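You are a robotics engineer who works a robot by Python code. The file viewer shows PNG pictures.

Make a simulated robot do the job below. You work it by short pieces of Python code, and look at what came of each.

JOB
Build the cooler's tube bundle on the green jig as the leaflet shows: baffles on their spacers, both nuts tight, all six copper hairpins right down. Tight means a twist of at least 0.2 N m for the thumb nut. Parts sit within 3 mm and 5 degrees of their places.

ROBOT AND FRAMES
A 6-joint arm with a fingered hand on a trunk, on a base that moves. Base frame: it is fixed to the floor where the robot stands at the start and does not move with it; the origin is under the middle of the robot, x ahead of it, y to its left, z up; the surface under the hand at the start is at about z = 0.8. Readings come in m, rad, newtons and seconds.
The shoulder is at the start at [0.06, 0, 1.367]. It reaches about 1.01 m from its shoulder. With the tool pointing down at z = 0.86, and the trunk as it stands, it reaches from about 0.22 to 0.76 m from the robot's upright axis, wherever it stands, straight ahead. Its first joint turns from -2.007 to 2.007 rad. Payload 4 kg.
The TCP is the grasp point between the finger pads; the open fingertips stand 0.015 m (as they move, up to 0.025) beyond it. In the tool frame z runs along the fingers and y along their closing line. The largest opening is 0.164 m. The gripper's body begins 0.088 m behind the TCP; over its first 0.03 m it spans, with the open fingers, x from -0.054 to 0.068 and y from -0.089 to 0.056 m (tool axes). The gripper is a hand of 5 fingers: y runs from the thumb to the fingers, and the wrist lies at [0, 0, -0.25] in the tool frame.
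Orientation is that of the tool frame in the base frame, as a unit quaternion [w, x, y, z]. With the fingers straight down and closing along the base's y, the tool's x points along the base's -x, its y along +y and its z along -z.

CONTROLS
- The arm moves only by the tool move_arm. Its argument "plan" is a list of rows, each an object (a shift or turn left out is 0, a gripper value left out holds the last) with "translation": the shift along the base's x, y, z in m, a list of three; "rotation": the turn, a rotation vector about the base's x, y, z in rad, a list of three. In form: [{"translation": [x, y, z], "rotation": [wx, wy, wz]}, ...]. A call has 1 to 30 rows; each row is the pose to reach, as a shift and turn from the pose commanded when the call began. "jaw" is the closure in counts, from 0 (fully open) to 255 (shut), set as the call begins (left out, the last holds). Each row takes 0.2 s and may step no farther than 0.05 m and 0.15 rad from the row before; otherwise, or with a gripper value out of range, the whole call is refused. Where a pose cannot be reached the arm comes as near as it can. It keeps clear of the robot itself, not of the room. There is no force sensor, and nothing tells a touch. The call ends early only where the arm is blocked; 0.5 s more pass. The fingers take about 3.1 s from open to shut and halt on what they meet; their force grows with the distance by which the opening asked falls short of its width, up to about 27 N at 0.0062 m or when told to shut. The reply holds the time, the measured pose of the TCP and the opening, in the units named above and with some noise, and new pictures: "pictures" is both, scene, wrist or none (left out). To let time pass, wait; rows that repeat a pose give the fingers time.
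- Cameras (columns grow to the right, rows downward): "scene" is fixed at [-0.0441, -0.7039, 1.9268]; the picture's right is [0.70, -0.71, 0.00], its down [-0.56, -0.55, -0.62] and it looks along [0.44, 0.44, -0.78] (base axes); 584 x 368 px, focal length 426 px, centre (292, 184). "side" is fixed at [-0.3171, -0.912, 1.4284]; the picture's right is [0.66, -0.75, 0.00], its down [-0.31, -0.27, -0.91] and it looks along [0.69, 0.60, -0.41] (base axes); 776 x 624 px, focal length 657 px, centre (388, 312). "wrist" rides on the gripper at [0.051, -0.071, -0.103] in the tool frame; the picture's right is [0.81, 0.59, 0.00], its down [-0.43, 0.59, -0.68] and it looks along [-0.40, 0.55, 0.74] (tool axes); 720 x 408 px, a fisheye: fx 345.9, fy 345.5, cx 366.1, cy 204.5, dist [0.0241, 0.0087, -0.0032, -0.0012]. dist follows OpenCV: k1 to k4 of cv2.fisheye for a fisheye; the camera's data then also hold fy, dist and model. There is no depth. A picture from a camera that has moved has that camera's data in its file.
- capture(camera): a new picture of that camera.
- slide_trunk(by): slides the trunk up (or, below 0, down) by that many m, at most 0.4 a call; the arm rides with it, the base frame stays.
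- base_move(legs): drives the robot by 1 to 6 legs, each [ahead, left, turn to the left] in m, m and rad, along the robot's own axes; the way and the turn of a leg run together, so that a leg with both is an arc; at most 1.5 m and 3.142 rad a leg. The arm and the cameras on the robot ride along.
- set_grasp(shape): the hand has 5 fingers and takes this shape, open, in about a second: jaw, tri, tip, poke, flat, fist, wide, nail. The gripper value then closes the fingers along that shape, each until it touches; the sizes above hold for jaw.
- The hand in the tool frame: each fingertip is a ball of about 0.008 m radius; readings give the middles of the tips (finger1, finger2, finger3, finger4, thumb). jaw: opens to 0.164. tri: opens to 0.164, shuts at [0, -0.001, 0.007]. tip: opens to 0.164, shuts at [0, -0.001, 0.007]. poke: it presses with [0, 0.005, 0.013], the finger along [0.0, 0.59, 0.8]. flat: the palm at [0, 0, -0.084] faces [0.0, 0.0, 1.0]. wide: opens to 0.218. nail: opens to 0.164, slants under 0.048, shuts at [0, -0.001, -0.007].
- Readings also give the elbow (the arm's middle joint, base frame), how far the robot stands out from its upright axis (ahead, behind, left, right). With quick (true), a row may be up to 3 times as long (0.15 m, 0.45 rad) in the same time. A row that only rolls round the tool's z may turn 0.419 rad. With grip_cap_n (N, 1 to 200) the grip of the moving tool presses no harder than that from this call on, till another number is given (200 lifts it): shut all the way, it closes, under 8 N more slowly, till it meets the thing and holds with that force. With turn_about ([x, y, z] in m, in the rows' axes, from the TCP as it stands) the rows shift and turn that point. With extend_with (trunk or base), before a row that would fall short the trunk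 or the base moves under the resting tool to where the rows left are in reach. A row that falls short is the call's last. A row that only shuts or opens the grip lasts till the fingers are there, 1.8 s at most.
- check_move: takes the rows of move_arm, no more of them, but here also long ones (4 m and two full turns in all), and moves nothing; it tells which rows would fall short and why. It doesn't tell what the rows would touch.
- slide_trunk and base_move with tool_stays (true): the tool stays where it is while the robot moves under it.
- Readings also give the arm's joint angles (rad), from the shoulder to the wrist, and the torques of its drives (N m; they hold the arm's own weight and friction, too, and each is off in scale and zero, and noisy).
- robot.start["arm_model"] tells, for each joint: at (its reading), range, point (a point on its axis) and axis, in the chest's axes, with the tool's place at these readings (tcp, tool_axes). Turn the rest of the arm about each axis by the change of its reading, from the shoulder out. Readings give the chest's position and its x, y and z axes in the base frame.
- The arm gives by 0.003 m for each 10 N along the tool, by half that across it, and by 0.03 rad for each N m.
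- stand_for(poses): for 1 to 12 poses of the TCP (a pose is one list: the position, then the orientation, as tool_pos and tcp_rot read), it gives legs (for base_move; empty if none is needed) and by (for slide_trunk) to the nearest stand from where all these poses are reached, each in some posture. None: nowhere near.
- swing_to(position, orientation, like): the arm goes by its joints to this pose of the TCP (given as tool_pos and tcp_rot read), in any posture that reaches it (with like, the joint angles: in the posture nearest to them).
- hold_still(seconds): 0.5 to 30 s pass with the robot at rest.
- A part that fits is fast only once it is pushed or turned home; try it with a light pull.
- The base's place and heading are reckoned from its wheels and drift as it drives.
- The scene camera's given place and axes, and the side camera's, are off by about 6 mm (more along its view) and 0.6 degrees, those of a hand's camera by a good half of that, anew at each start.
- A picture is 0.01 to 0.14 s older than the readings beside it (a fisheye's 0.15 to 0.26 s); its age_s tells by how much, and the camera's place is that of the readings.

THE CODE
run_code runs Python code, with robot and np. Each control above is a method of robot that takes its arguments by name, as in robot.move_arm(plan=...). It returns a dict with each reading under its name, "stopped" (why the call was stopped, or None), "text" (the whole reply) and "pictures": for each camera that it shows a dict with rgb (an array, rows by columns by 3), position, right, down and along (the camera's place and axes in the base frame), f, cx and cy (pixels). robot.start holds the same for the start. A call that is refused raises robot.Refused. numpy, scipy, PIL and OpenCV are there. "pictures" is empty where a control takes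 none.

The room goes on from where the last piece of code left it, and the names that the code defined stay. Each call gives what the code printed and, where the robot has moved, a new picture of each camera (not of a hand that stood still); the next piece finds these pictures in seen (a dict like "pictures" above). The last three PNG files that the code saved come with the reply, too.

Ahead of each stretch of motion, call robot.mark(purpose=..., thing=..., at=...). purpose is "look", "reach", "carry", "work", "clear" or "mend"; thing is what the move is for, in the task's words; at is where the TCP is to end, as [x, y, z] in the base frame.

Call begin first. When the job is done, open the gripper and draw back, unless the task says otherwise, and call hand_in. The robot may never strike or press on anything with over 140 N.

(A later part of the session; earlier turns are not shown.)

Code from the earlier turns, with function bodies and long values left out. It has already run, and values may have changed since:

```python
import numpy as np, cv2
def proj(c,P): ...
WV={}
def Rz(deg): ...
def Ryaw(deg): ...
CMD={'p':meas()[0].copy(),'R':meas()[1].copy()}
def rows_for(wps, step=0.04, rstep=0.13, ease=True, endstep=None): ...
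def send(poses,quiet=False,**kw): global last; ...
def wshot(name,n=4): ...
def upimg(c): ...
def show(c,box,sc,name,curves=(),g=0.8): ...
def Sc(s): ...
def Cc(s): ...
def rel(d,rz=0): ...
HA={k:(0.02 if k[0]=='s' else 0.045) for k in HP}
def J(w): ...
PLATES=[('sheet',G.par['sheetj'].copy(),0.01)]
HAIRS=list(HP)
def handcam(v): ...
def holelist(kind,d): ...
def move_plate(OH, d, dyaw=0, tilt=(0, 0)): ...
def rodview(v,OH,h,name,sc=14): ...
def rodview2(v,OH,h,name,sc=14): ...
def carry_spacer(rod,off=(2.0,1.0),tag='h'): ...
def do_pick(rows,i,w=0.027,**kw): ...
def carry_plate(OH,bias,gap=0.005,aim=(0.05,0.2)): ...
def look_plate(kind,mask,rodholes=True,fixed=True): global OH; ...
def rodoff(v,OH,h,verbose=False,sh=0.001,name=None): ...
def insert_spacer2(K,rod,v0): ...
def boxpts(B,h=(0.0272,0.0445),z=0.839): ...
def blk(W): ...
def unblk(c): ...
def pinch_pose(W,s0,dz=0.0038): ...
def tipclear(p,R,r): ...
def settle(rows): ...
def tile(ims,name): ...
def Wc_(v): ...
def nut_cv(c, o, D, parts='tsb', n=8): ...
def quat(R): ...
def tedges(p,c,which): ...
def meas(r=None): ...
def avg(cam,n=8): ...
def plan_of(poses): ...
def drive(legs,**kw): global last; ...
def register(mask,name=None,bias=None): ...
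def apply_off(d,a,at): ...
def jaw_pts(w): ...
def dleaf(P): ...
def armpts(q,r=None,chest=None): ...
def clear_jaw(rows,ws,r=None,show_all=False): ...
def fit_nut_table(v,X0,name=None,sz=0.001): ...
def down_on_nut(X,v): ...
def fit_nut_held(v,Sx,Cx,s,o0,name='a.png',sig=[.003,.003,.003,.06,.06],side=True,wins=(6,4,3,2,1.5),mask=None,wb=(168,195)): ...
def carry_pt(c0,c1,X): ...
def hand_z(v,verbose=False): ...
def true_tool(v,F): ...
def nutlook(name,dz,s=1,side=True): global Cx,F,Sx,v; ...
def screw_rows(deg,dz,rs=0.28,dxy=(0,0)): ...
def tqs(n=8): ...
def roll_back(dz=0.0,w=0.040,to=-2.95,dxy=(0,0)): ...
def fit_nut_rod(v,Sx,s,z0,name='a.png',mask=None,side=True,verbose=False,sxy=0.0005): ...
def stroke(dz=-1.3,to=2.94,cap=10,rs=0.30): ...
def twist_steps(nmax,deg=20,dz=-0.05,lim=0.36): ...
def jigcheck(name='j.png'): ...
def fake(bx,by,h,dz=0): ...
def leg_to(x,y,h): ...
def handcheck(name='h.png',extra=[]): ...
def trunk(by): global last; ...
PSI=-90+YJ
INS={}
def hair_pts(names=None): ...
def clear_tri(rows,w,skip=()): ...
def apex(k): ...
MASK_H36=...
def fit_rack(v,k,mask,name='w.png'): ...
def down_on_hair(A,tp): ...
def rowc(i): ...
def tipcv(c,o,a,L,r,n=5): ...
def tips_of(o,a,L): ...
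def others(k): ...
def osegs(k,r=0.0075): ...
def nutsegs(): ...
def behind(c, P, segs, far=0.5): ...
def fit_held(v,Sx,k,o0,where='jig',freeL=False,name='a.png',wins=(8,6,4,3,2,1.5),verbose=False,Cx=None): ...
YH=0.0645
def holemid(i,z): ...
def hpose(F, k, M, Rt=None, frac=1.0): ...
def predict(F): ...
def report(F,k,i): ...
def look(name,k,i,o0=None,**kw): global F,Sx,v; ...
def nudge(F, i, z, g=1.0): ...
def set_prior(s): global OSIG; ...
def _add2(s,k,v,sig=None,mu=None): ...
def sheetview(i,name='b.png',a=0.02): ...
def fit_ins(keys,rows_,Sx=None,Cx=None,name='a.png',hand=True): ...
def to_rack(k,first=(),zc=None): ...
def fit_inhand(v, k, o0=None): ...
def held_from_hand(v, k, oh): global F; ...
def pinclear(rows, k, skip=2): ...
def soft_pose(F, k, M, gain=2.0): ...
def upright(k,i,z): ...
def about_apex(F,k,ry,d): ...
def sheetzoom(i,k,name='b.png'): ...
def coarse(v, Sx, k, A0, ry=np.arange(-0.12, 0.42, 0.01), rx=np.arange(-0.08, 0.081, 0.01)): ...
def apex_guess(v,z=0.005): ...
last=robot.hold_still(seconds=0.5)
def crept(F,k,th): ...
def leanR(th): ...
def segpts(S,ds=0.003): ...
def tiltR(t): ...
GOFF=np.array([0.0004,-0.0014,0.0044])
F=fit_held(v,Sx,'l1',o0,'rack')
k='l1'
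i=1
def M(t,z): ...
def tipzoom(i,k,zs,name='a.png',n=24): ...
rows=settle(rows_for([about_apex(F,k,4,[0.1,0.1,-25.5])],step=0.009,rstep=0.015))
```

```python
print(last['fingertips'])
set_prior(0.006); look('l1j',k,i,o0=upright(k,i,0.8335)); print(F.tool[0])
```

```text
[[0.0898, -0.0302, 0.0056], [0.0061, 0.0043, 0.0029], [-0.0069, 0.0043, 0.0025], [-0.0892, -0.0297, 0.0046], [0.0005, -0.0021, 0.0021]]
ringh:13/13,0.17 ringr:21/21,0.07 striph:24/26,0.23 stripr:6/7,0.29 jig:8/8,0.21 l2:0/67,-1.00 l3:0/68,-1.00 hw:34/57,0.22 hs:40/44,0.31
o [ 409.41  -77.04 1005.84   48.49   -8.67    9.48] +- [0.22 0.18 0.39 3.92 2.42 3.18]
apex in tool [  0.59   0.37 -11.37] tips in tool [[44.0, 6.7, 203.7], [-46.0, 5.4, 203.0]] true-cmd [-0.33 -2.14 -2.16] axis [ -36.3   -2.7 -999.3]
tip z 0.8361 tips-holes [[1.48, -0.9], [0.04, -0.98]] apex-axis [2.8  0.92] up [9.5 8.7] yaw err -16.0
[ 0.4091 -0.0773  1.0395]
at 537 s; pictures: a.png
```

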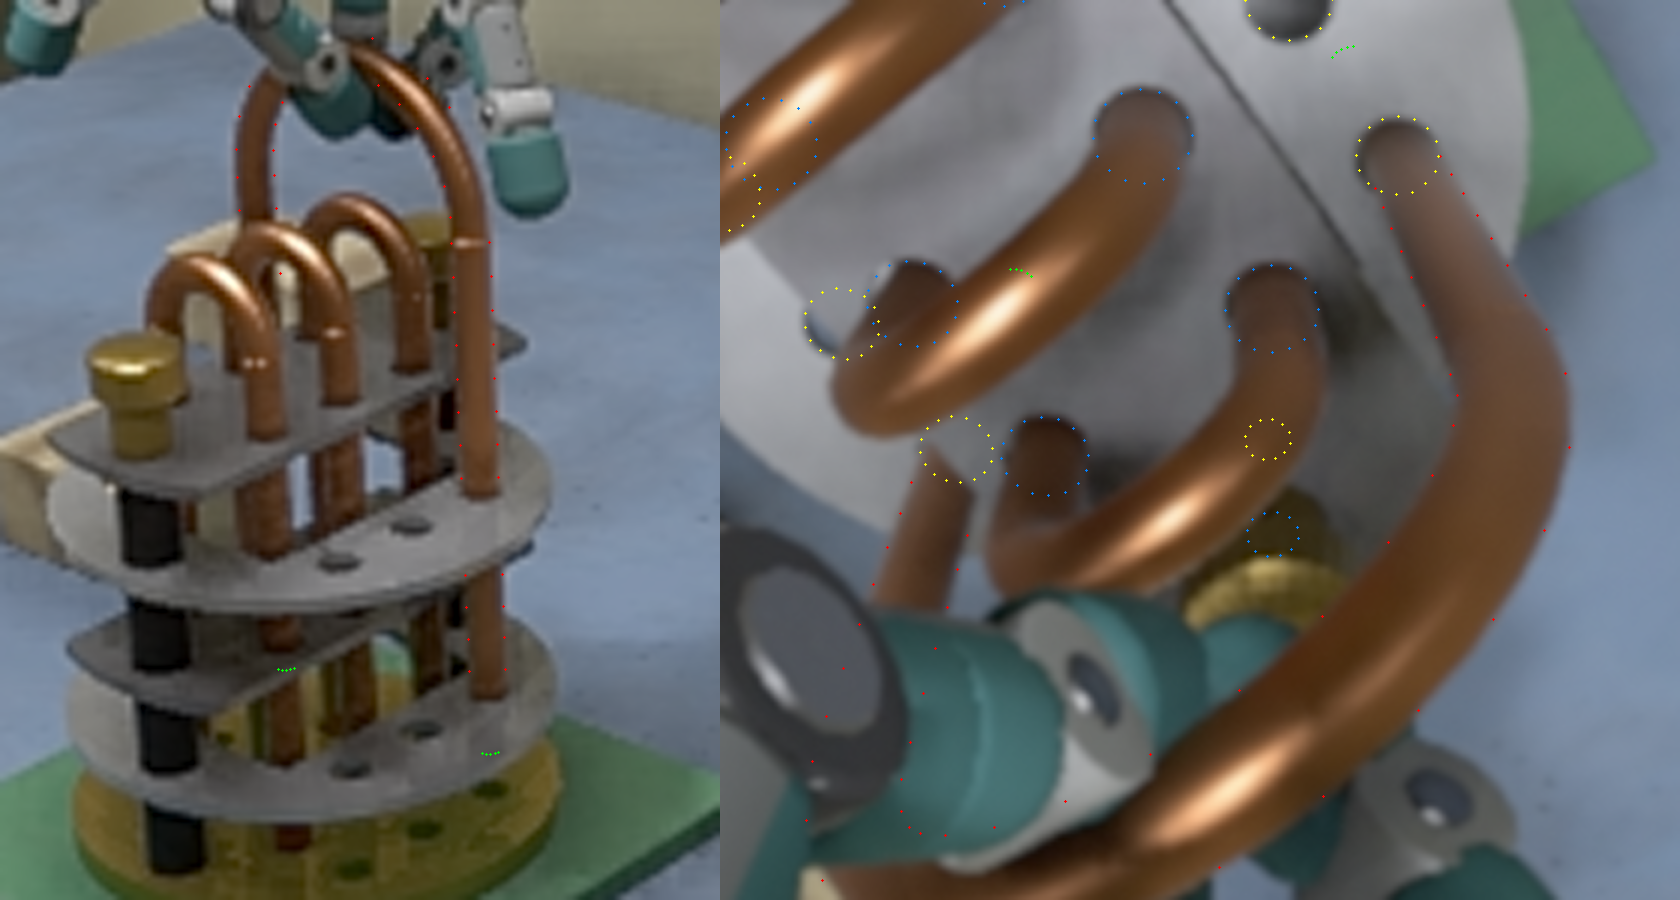

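```python
rows=settle([rel([-1.2,-0.3,-3]),rel([-2.0,-0.5,-8]),rel([-2.2,-0.5,-12]),rel([-2.2,-0.5,-15.5]),rel([-2.2,-0.5,-19])])
send(rows)
set_prior(0.006); look('l1k',k,i); print(F.tool[0],last['fingertips']); tipzoom(i,k,0.8205,'b.png')
```

```text
t 538.6 pos [ 0.4069 -0.076   1.021 ] yaw -86.46 err mm [-0.4 -0.3 -1.6] rot mrad [ 7.4 -2.7 -1.3] w 0.0057 tq [0.32, -14.21, -0.5, -7.39, -0.04, 0.25, -0.12] 
ringh:16/16,0.26 ringr:16/21,0.09 striph:20/31,0.38 stripr:6/6,0.21 jig:8/8,0.15 l2:0/68,-1.00 l3:4/68,1.27 hw:24/49,0.20 hs:31/39,0.43
o [405.57 -77.33 989.64  73.03   1.03   5.73] +- [0.27 0.19 0.38 4.35 2.95 3.45]
apex in tool [  0.33  -1.09 -14.2 ] tips in tool [[45.9, 5.3, 200.4], [-44.1, 6.3, 200.6]] true-cmd [-0.82 -2.04 -2.24] axis [ -37.5   -3.4 -999.3]
tip z 0.8198 tips-holes [[-2.83, 0.39], [-2.06, 0.44]] apex-axis [-1.21  0.19] up [ 5.7 -1. ] yaw err 8.5
[ 0.4064 -0.0777  1.0204] [[0.092, -0.0299, 0.0044], [0.0052, 0.0053, 0.0051], [-0.0052, 0.0035, 0.0042], [-0.0942, -0.0306, 0.0026], [-0.0005, -0.0014, 0.0007]]
at 539 s; pictures: scene, wrist, side, a.png, b.png
```

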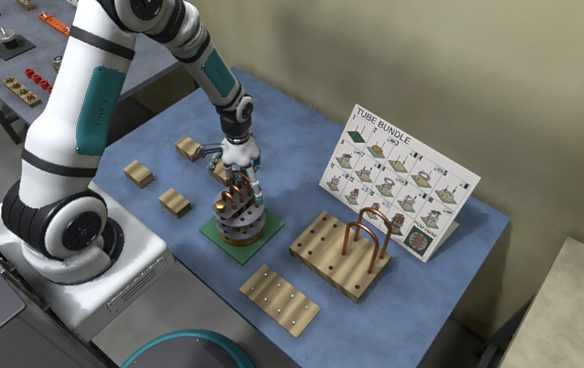

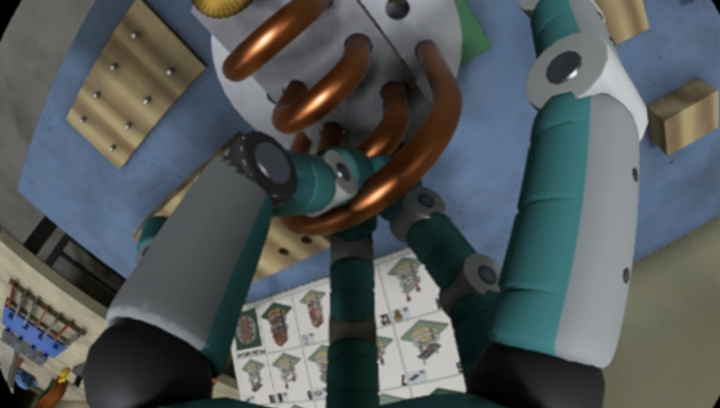

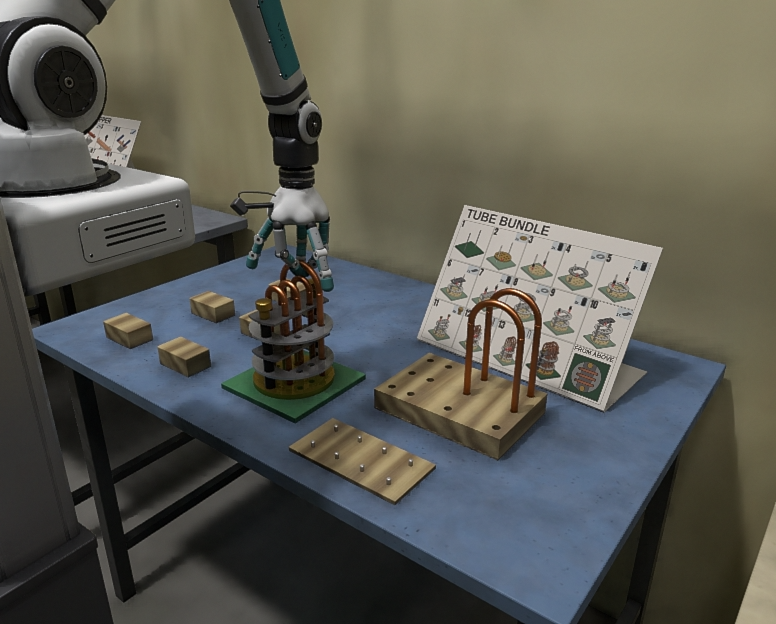

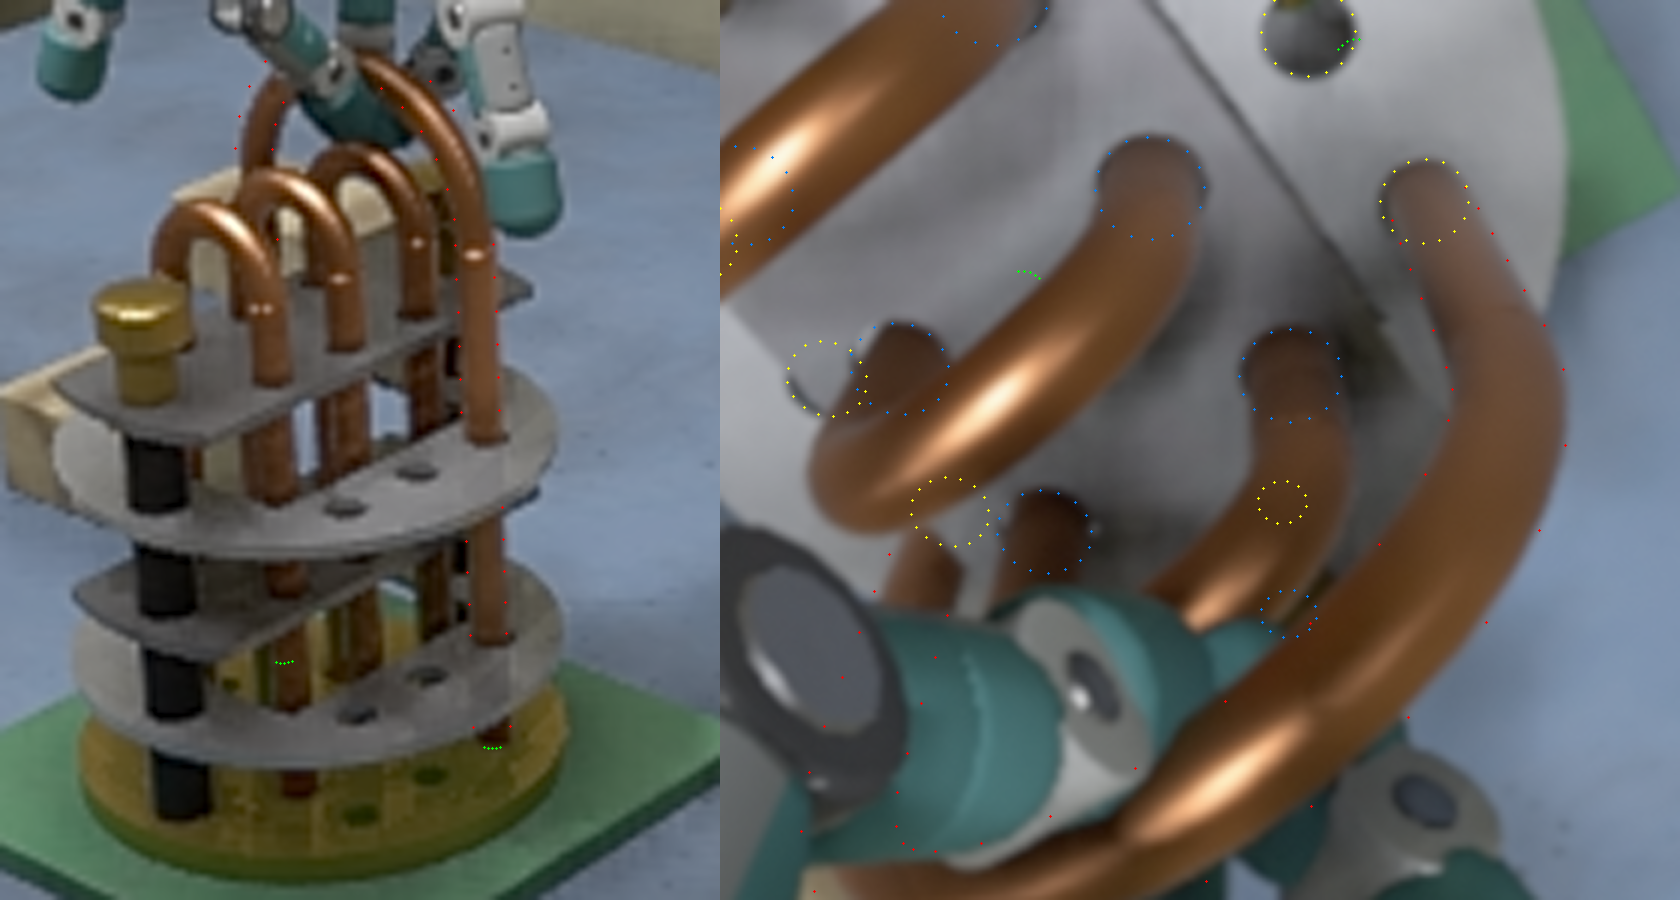

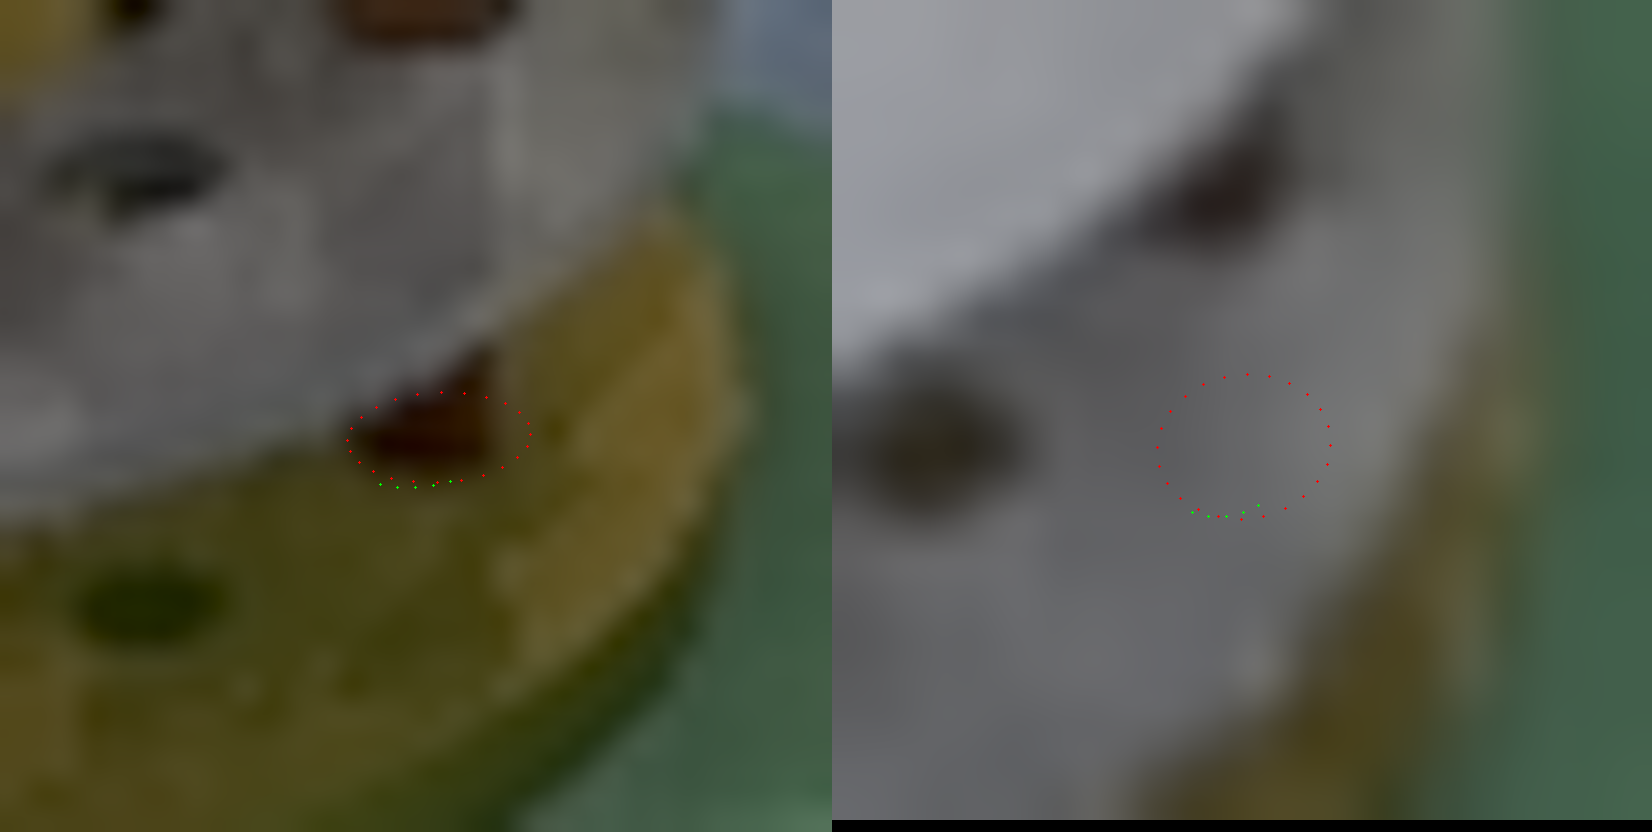

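```python
set_prior(0.006); look('l1k',k,i,o0=upright(k,i,0.8165))
a=WV['l1j']; b=WV['l1k']; print(type(a), list(a.keys()))
def wcrop(v,box,sc):
    im=np.clip(v['rgbf'],0,255).astype(np.uint8) if 'rgbf' in v else v['rgb']
    return cv2.resize(im[box[1]:box[3],box[0]:box[2]],None,fx=sc,fy=sc,interpolation=cv2.INTER_CUBIC)
from PIL import Image
Image.fromarray(np.hstack([wcrop(a,(270,60,480,250),4),wcrop(b,(270,60,480,250),4)])).save('b.png')
```

```text
ringh:16/16,0.27 ringr:16/21,0.09 striph:21/31,0.43 stripr:6/6,0.20 jig:8/8,0.14 l2:0/68,-1.00 l3:5/68,1.27 hw:25/49,0.19 hs:29/36,0.35
o [405.29 -77.54 989.28  67.8    5.08  -3.52] +- [0.35 0.18 0.58 4.62 3.04 3.69]
apex in tool [  0.29  -1.79 -13.88] tips in tool [[46.4, 6.8, 200.5], [-43.6, 7.4, 201.0]] true-cmd [-0.82 -2.34 -2.31] axis [ -37.4   -2.9 -999.3]
tip z 0.8195 tips-holes [[-1.3, 0.87], [-1.01, 0.9]] apex-axis [-1.91 -0.21] up [-3.5 -5.1] yaw err 3.3
<class 'dict'> ['position', 'right', 'down', 'along', 'f', 'cx', 'cy', 'fy', 'dist', 'model', 'age_s', 'rgb', 'rgbf', 'tp', 'tR', 'tips', 'mask', '_up']
at 539 s; pictures: a.png, b.png
```

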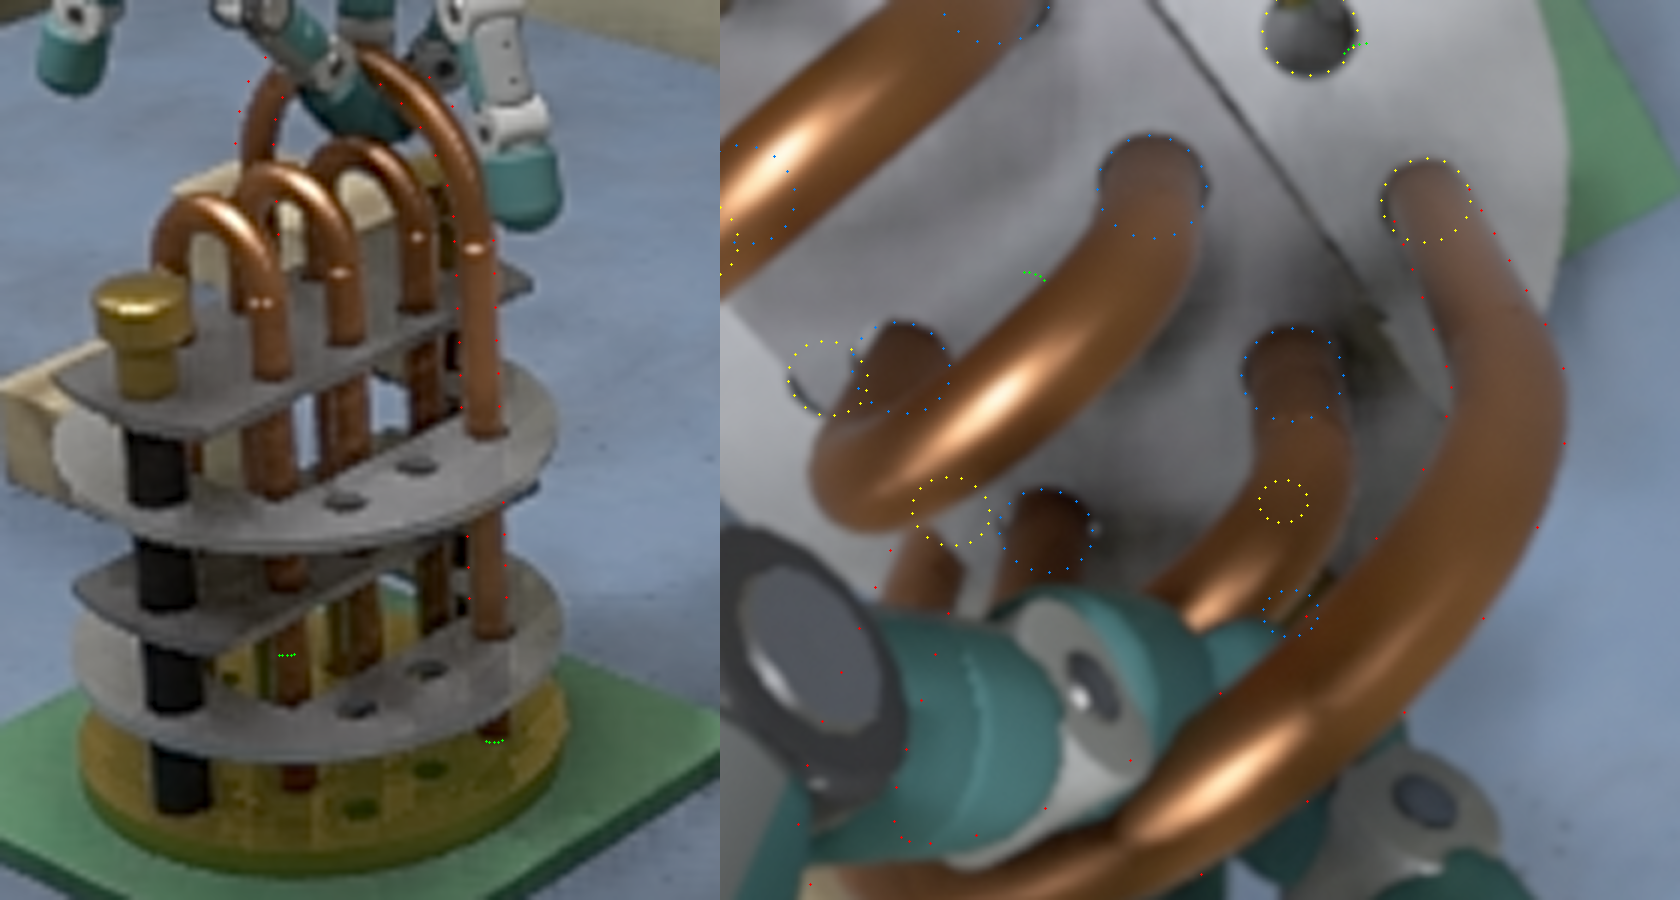

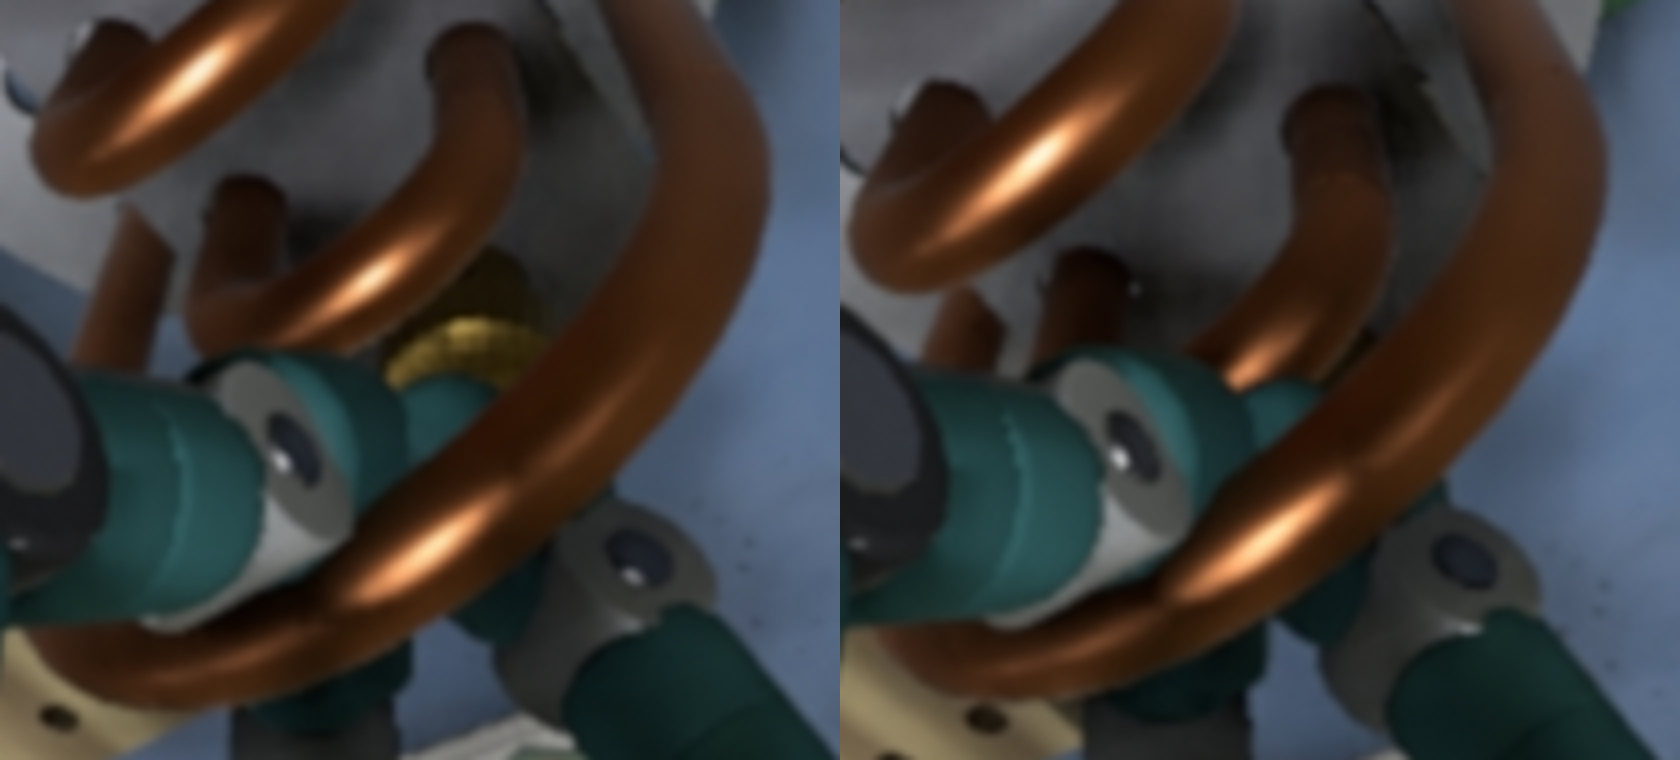

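```python
rows=[rel([0.5,0,1.0]),rel([0.8,0,2.0]),rel([1,0,5]),rel([1,0,13]),rel([1,0,24]),rel([1,-1,36]),rel([1,-3,44])]
robot.mark(purpose='clear',thing='large copper hairpin',at=rows[-1][0].tolist())
send(rows,jaw=J(0.022))
INS['l1']=upright('l1',1,0.8108); HAIRS.remove('l1')
Fi=fit_ins(['s1','s2','s3','l1'],[1,0,-1,1])
```

```text
t 540.8 pos [ 0.4091 -0.0819  1.0646] yaw -86.46 err mm [ 0.9 -3.2 -2. ] rot mrad [ 7.4 -2.7 -1.3] w 0.021 tq [0.49, -12.54, -0.72, -7.91, -0.06, 0.28, -0.07] 
s1s:41/43,0.15 s1c:32/38,0.33 s2s:15/15,0.13 s2c:37/38,0.18 s3s:26/26,0.10 s3c:41/43,0.27 l1s:43/46,0.12 l1c:24/31,0.42
hr [5.61] +- [0.07]
s1 [407.23 -77.71 980.84  68.62   0.01   0.14] +- [0.5  0.58 0.4  8.3  3.98 3.91]
s2 [376.73 -79.06 981.23  66.28   0.04   0.18] +- [0.5  0.6  0.75 8.63 3.98 3.94]
s3 [346.72 -81.08 980.62  63.06   0.03  -0.03] +- [0.47 0.59 0.43 8.29 3.99 3.93]
l1 [407.01 -77.58 980.98  66.3   -0.03   0.1 ] +- [0.52 0.6  0.37 5.1  3.98 3.76]
at 541 s; pictures: scene, wrist, side, a.png
```

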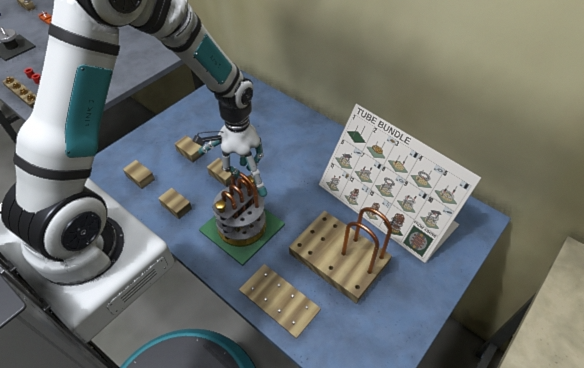

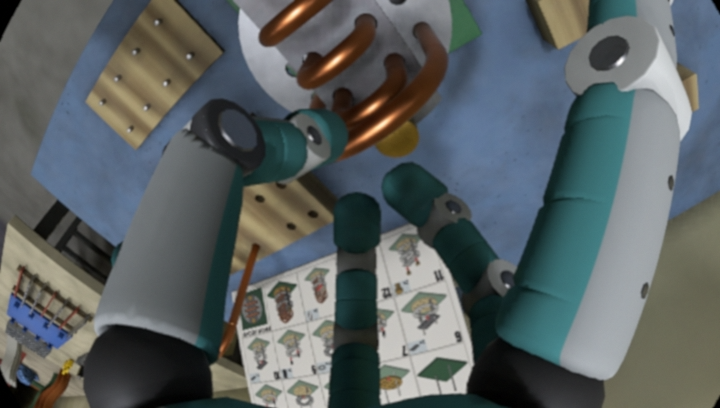

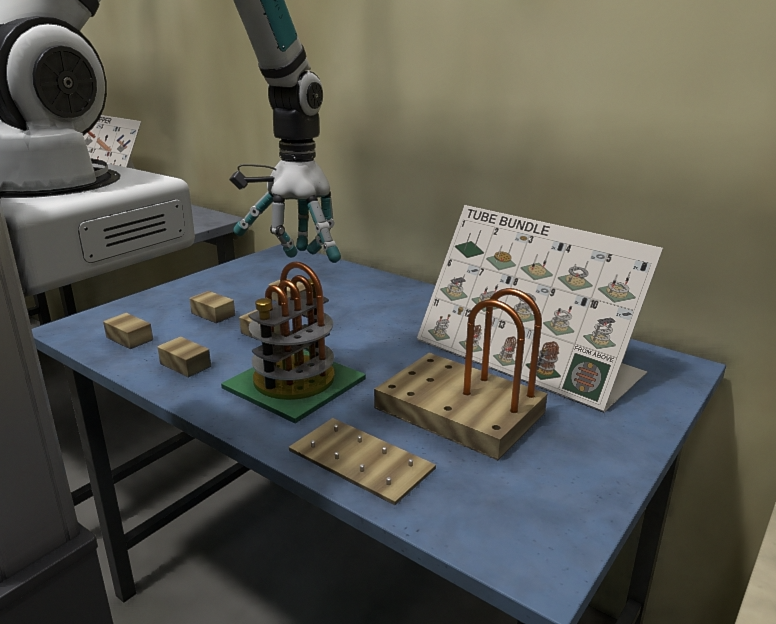

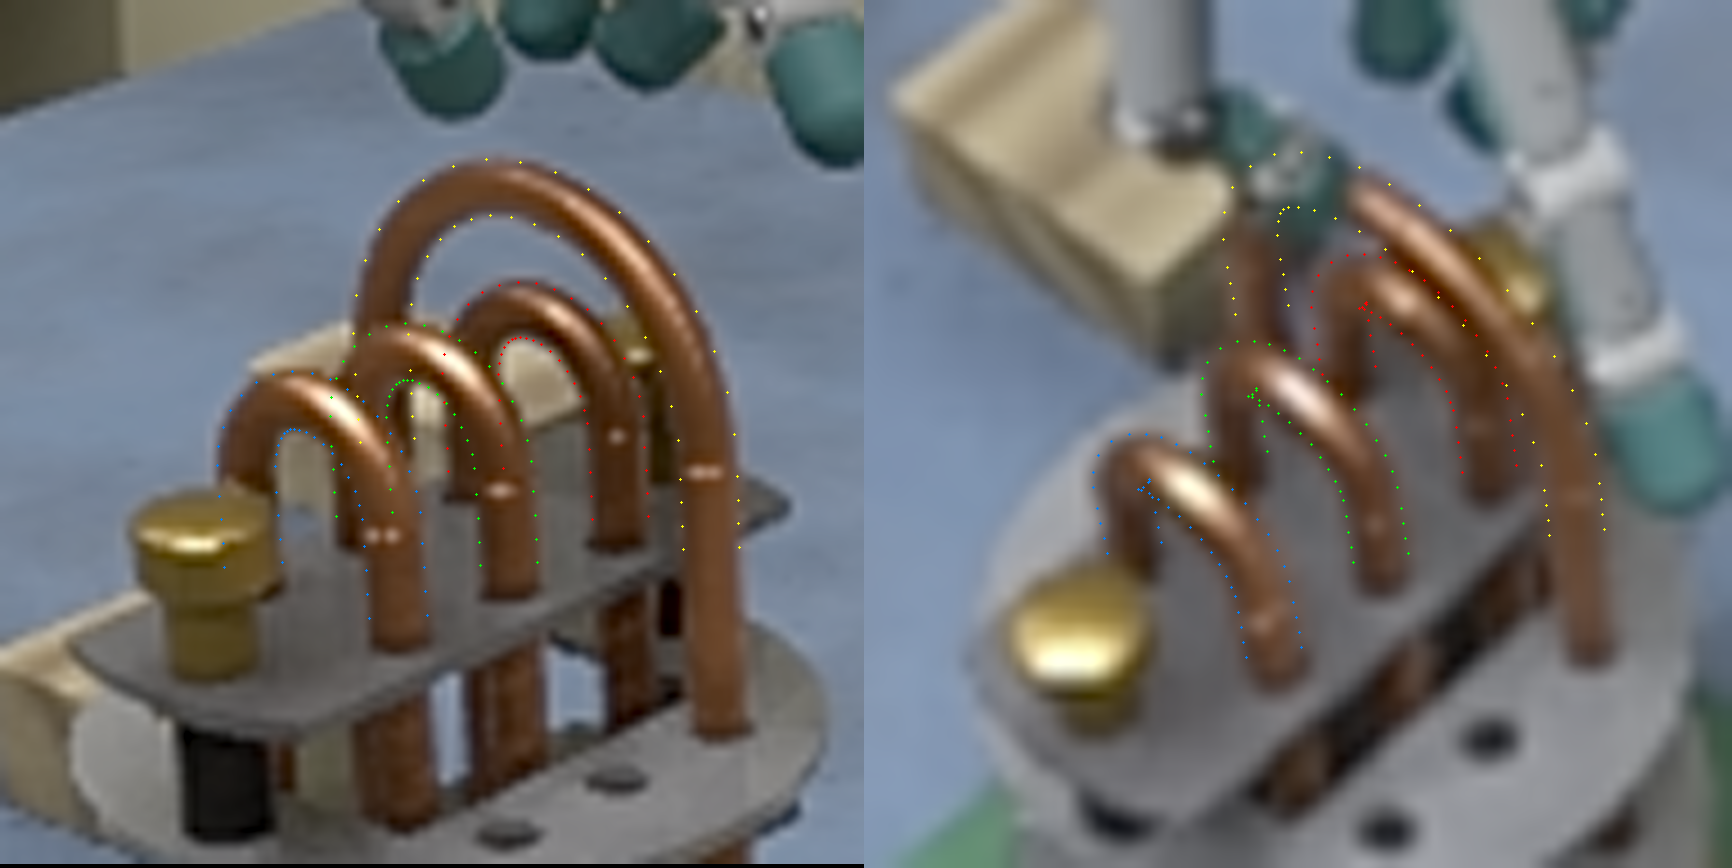

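```python
k='l2'; i=0
RACKOFF=np.array([0.0007,-0.0025,-0.0013])
A=apex(k); H=A-Ryaw(PSI)@GOFF-RACKOFF+[0,0,0.030]; p0=CMD['p']; d=H-p0; d[2]=0; u=d/np.linalg.norm(d); zc=1.072
rows=settle(rows_for([(np.r_[(p0+u*0.05)[:2],zc],Ryaw(PSI)),(np.r_[(H-u*0.015)[:2],zc-0.002],Ryaw(PSI)),(H,Ryaw(PSI),0.014)],step=0.036,rstep=0.1)); print(len(rows))
clear_tri(rows,0.036); clear_tri([(H+RACKOFF-[0,0,0.030],Ryaw(PSI))],0.036,skip=(k,))
robot.mark(purpose='reach',thing='large copper hairpin',at=(H-[0,0,0.03]).tolist())
send(rows,jaw=J(0.036))
v=wshot('l2a'); F,A,tp,tR=fit_rack(v,k,MASK_H36)
```

```text
15
{'leaf': (228.3, 14), 'stack': (95.2, 0), 'nuts': (64.8, 0), 'hair': (23.4, 14)}
{'leaf': (212.6, 0), 'stack': (180.3, 0), 'nuts': (220.0, 0), 'hair': (20.4, 0)}
t 544.7 pos [ 0.5116 -0.4222  1.0514] yaw -85.98 err mm [ 0.5 -2.5 -2.1] rot mrad [4.2 1.6 3.2] w 0.035 tq [-0.08, -17.6, -0.83, -10.35, -0.18, 0.26, -0.09] 
l2:41/67,0.25 l3:37/56,0.27
n [-0.03  0.02  1.72 -0.48 -0.15  0.62] +- [2.78 2.51 3.02 0.64 0.6  0.75]
hr [5.41] +- [0.05]
apex [ 0.5104 -0.4218  1.0178] apex-tool [ -1.63   0.11 -33.77] true-cmd [ 0.99 -2.21 -1.9 ] hair yaw 3.9583650166942728 tilt [-1.8359  2.3226] tool yaw -85.98858014699367 axis [  -2.5735    5.9934 -999.9787]
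at 545 s; pictures: scene, wrist, side, w.png
```

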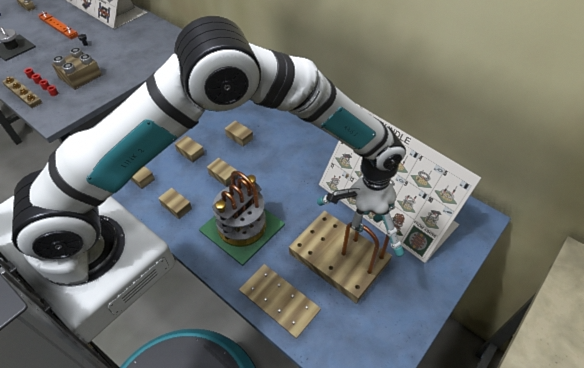

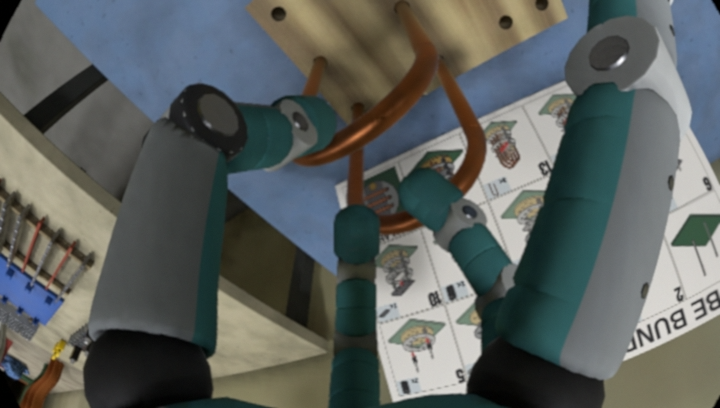

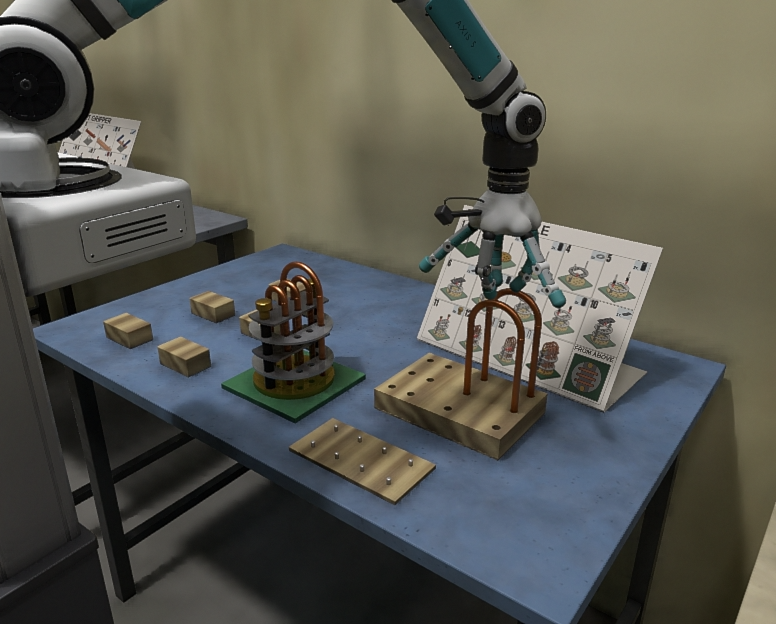

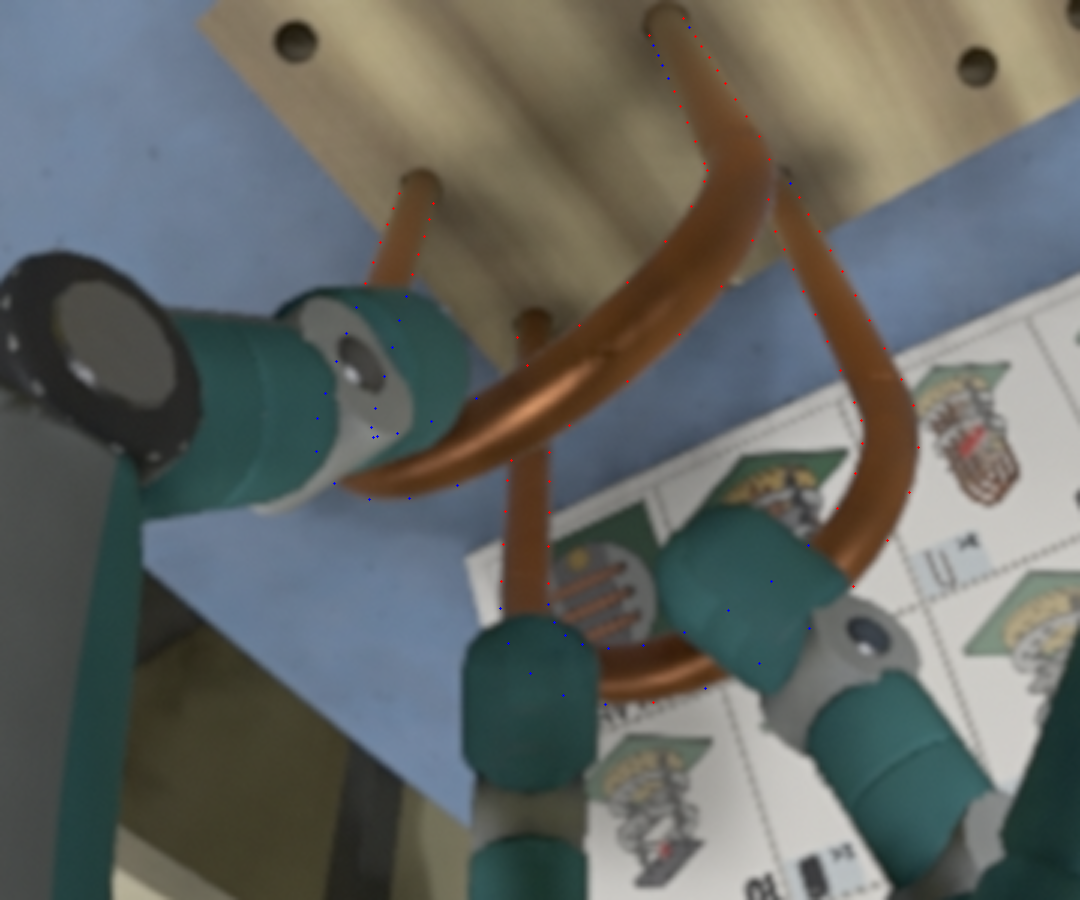

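```python
down_on_hair(A,tp)
v=wshot('l2b'); F,A,tp,tR=fit_rack(v,k,MASK_H36,name=None); print('apex in tool',tR.T@(A-tp)*1e3)
```

```text
t 546.1 pos [ 0.5117 -0.4217  1.0225] yaw -85.98 err mm [ 0.9 -1.8 -1.6] rot mrad [4.2 1.6 3.2] w 0.035 tq [0.56, -17.52, -0.18, -9.72, -0.08, 0.05, -0.03] 
l2:45/68,0.37 l3:35/55,0.15
n [ 0.71  2.65  0.43  0.25  0.37 -2.36] +- [2.78 2.34 3.01 0.54 0.55 0.47]
hr [5.63] +- [0.04]
apex [ 0.5104 -0.4219  1.0177] apex-tool [-1.51 -0.57 -6.51] true-cmd [ 1.1  -1.43  0.11] hair yaw 3.7974885339187168 tilt [-2.1978  2.0367] tool yaw -85.93167949825872 axis [  -1.1687    8.5813 -999.9625]
apex in tool [-0.522  -1.5482  6.5066]
at 546 s; pictures: scene, wrist, side
```

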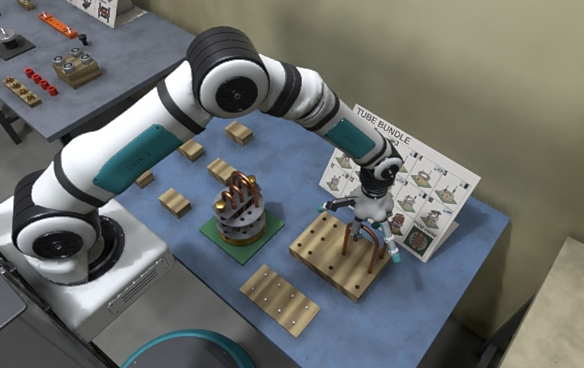

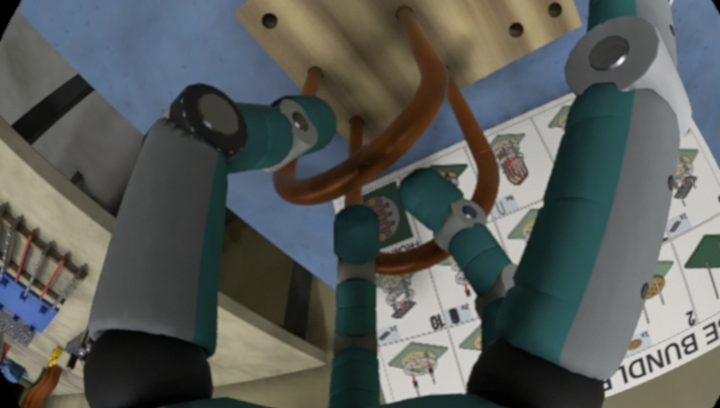

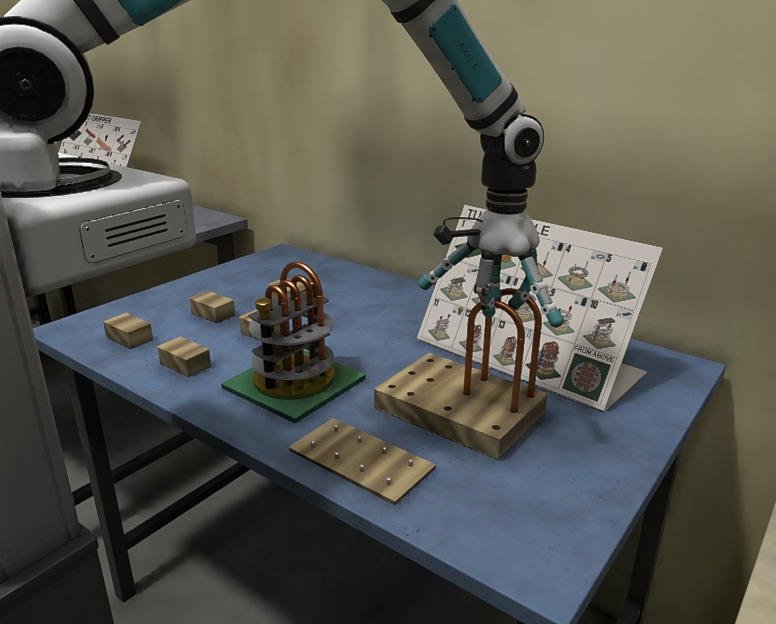

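```python
r0=rel([-0.1,0,-1.0]); send([r0]*5,jaw=255,grip_cap_n=10); print(last['fingertips'])
assert 0.005<last['gripper_width']<0.013
rows=rows_for([rel([0,0,12])+(0.006,),rel([0,0,45])+(0.012,),rel([-5,8,90])+(0.02,)])
robot.mark(purpose='carry',thing='large copper hairpin',at=holemid(0,1.031).tolist())
send(rows)
v=wshot('l2d',6); Sx=avg('side',12); set_prior(0.03)
o0=coarse(v,Sx,k,apex_guess(v,0.002)); F=fit_held(v,Sx,k,o0,'rack'); F.cmd=(CMD['p'].copy(),CMD['R'].copy()); report(F,k,i)
```

```text
t 547.6 pos [ 0.5115 -0.4207  1.0206] yaw -85.98 err mm [ 0.8 -0.8 -2.5] rot mrad [4.2 1.6 3.2] w 0.0061 tq [0.05, -18.39, -0.64, -10.33, -0.1, 0.0, -0.04] 
[[0.1127, -0.037, -0.0096], [0.0071, 0.0097, 0.0072], [-0.007, 0.0102, 0.0074], [-0.1099, -0.0351, -0.0074], [-0.0001, -0.0119, 0.0065]]
t 549.9 pos [ 0.5054 -0.4131  1.112 ] yaw -85.98 err mm [-0.3 -1.2 -1.1] rot mrad [4.2 1.6 3.2] w 0.0061 tq [0.13, -17.28, -0.7, -11.43, 0.01, 0.24, -0.12] 
coarse [ 0.741  0.02  -0.02 ]
l3:18/25,0.29 hw:52/80,0.18 hs:78/83,0.14 ts:10/10,0.12
o [ 506.55 -412.5  1065.99   27.42   25.16  -35.19] +- [0.49 0.36 0.44 2.8  1.73 2.29]
apex in tool [-0.26 -1.86  0.97] tips in tool [[49.0, 7.2, 214.5], [-40.9, 3.3, 216.5]] true-cmd [ 1.09 -1.34 -1.22] axis [    3.6     2.8 -1000. ]
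tip z 0.8964 tips-holes [[137.07, -328.67], [133.77, -328.8]] apex-axis [ 127.87 -334.14] up [-35.2 -25.2] yaw err -37.1
at 550 s; pictures: scene, wrist, side, a.png
```

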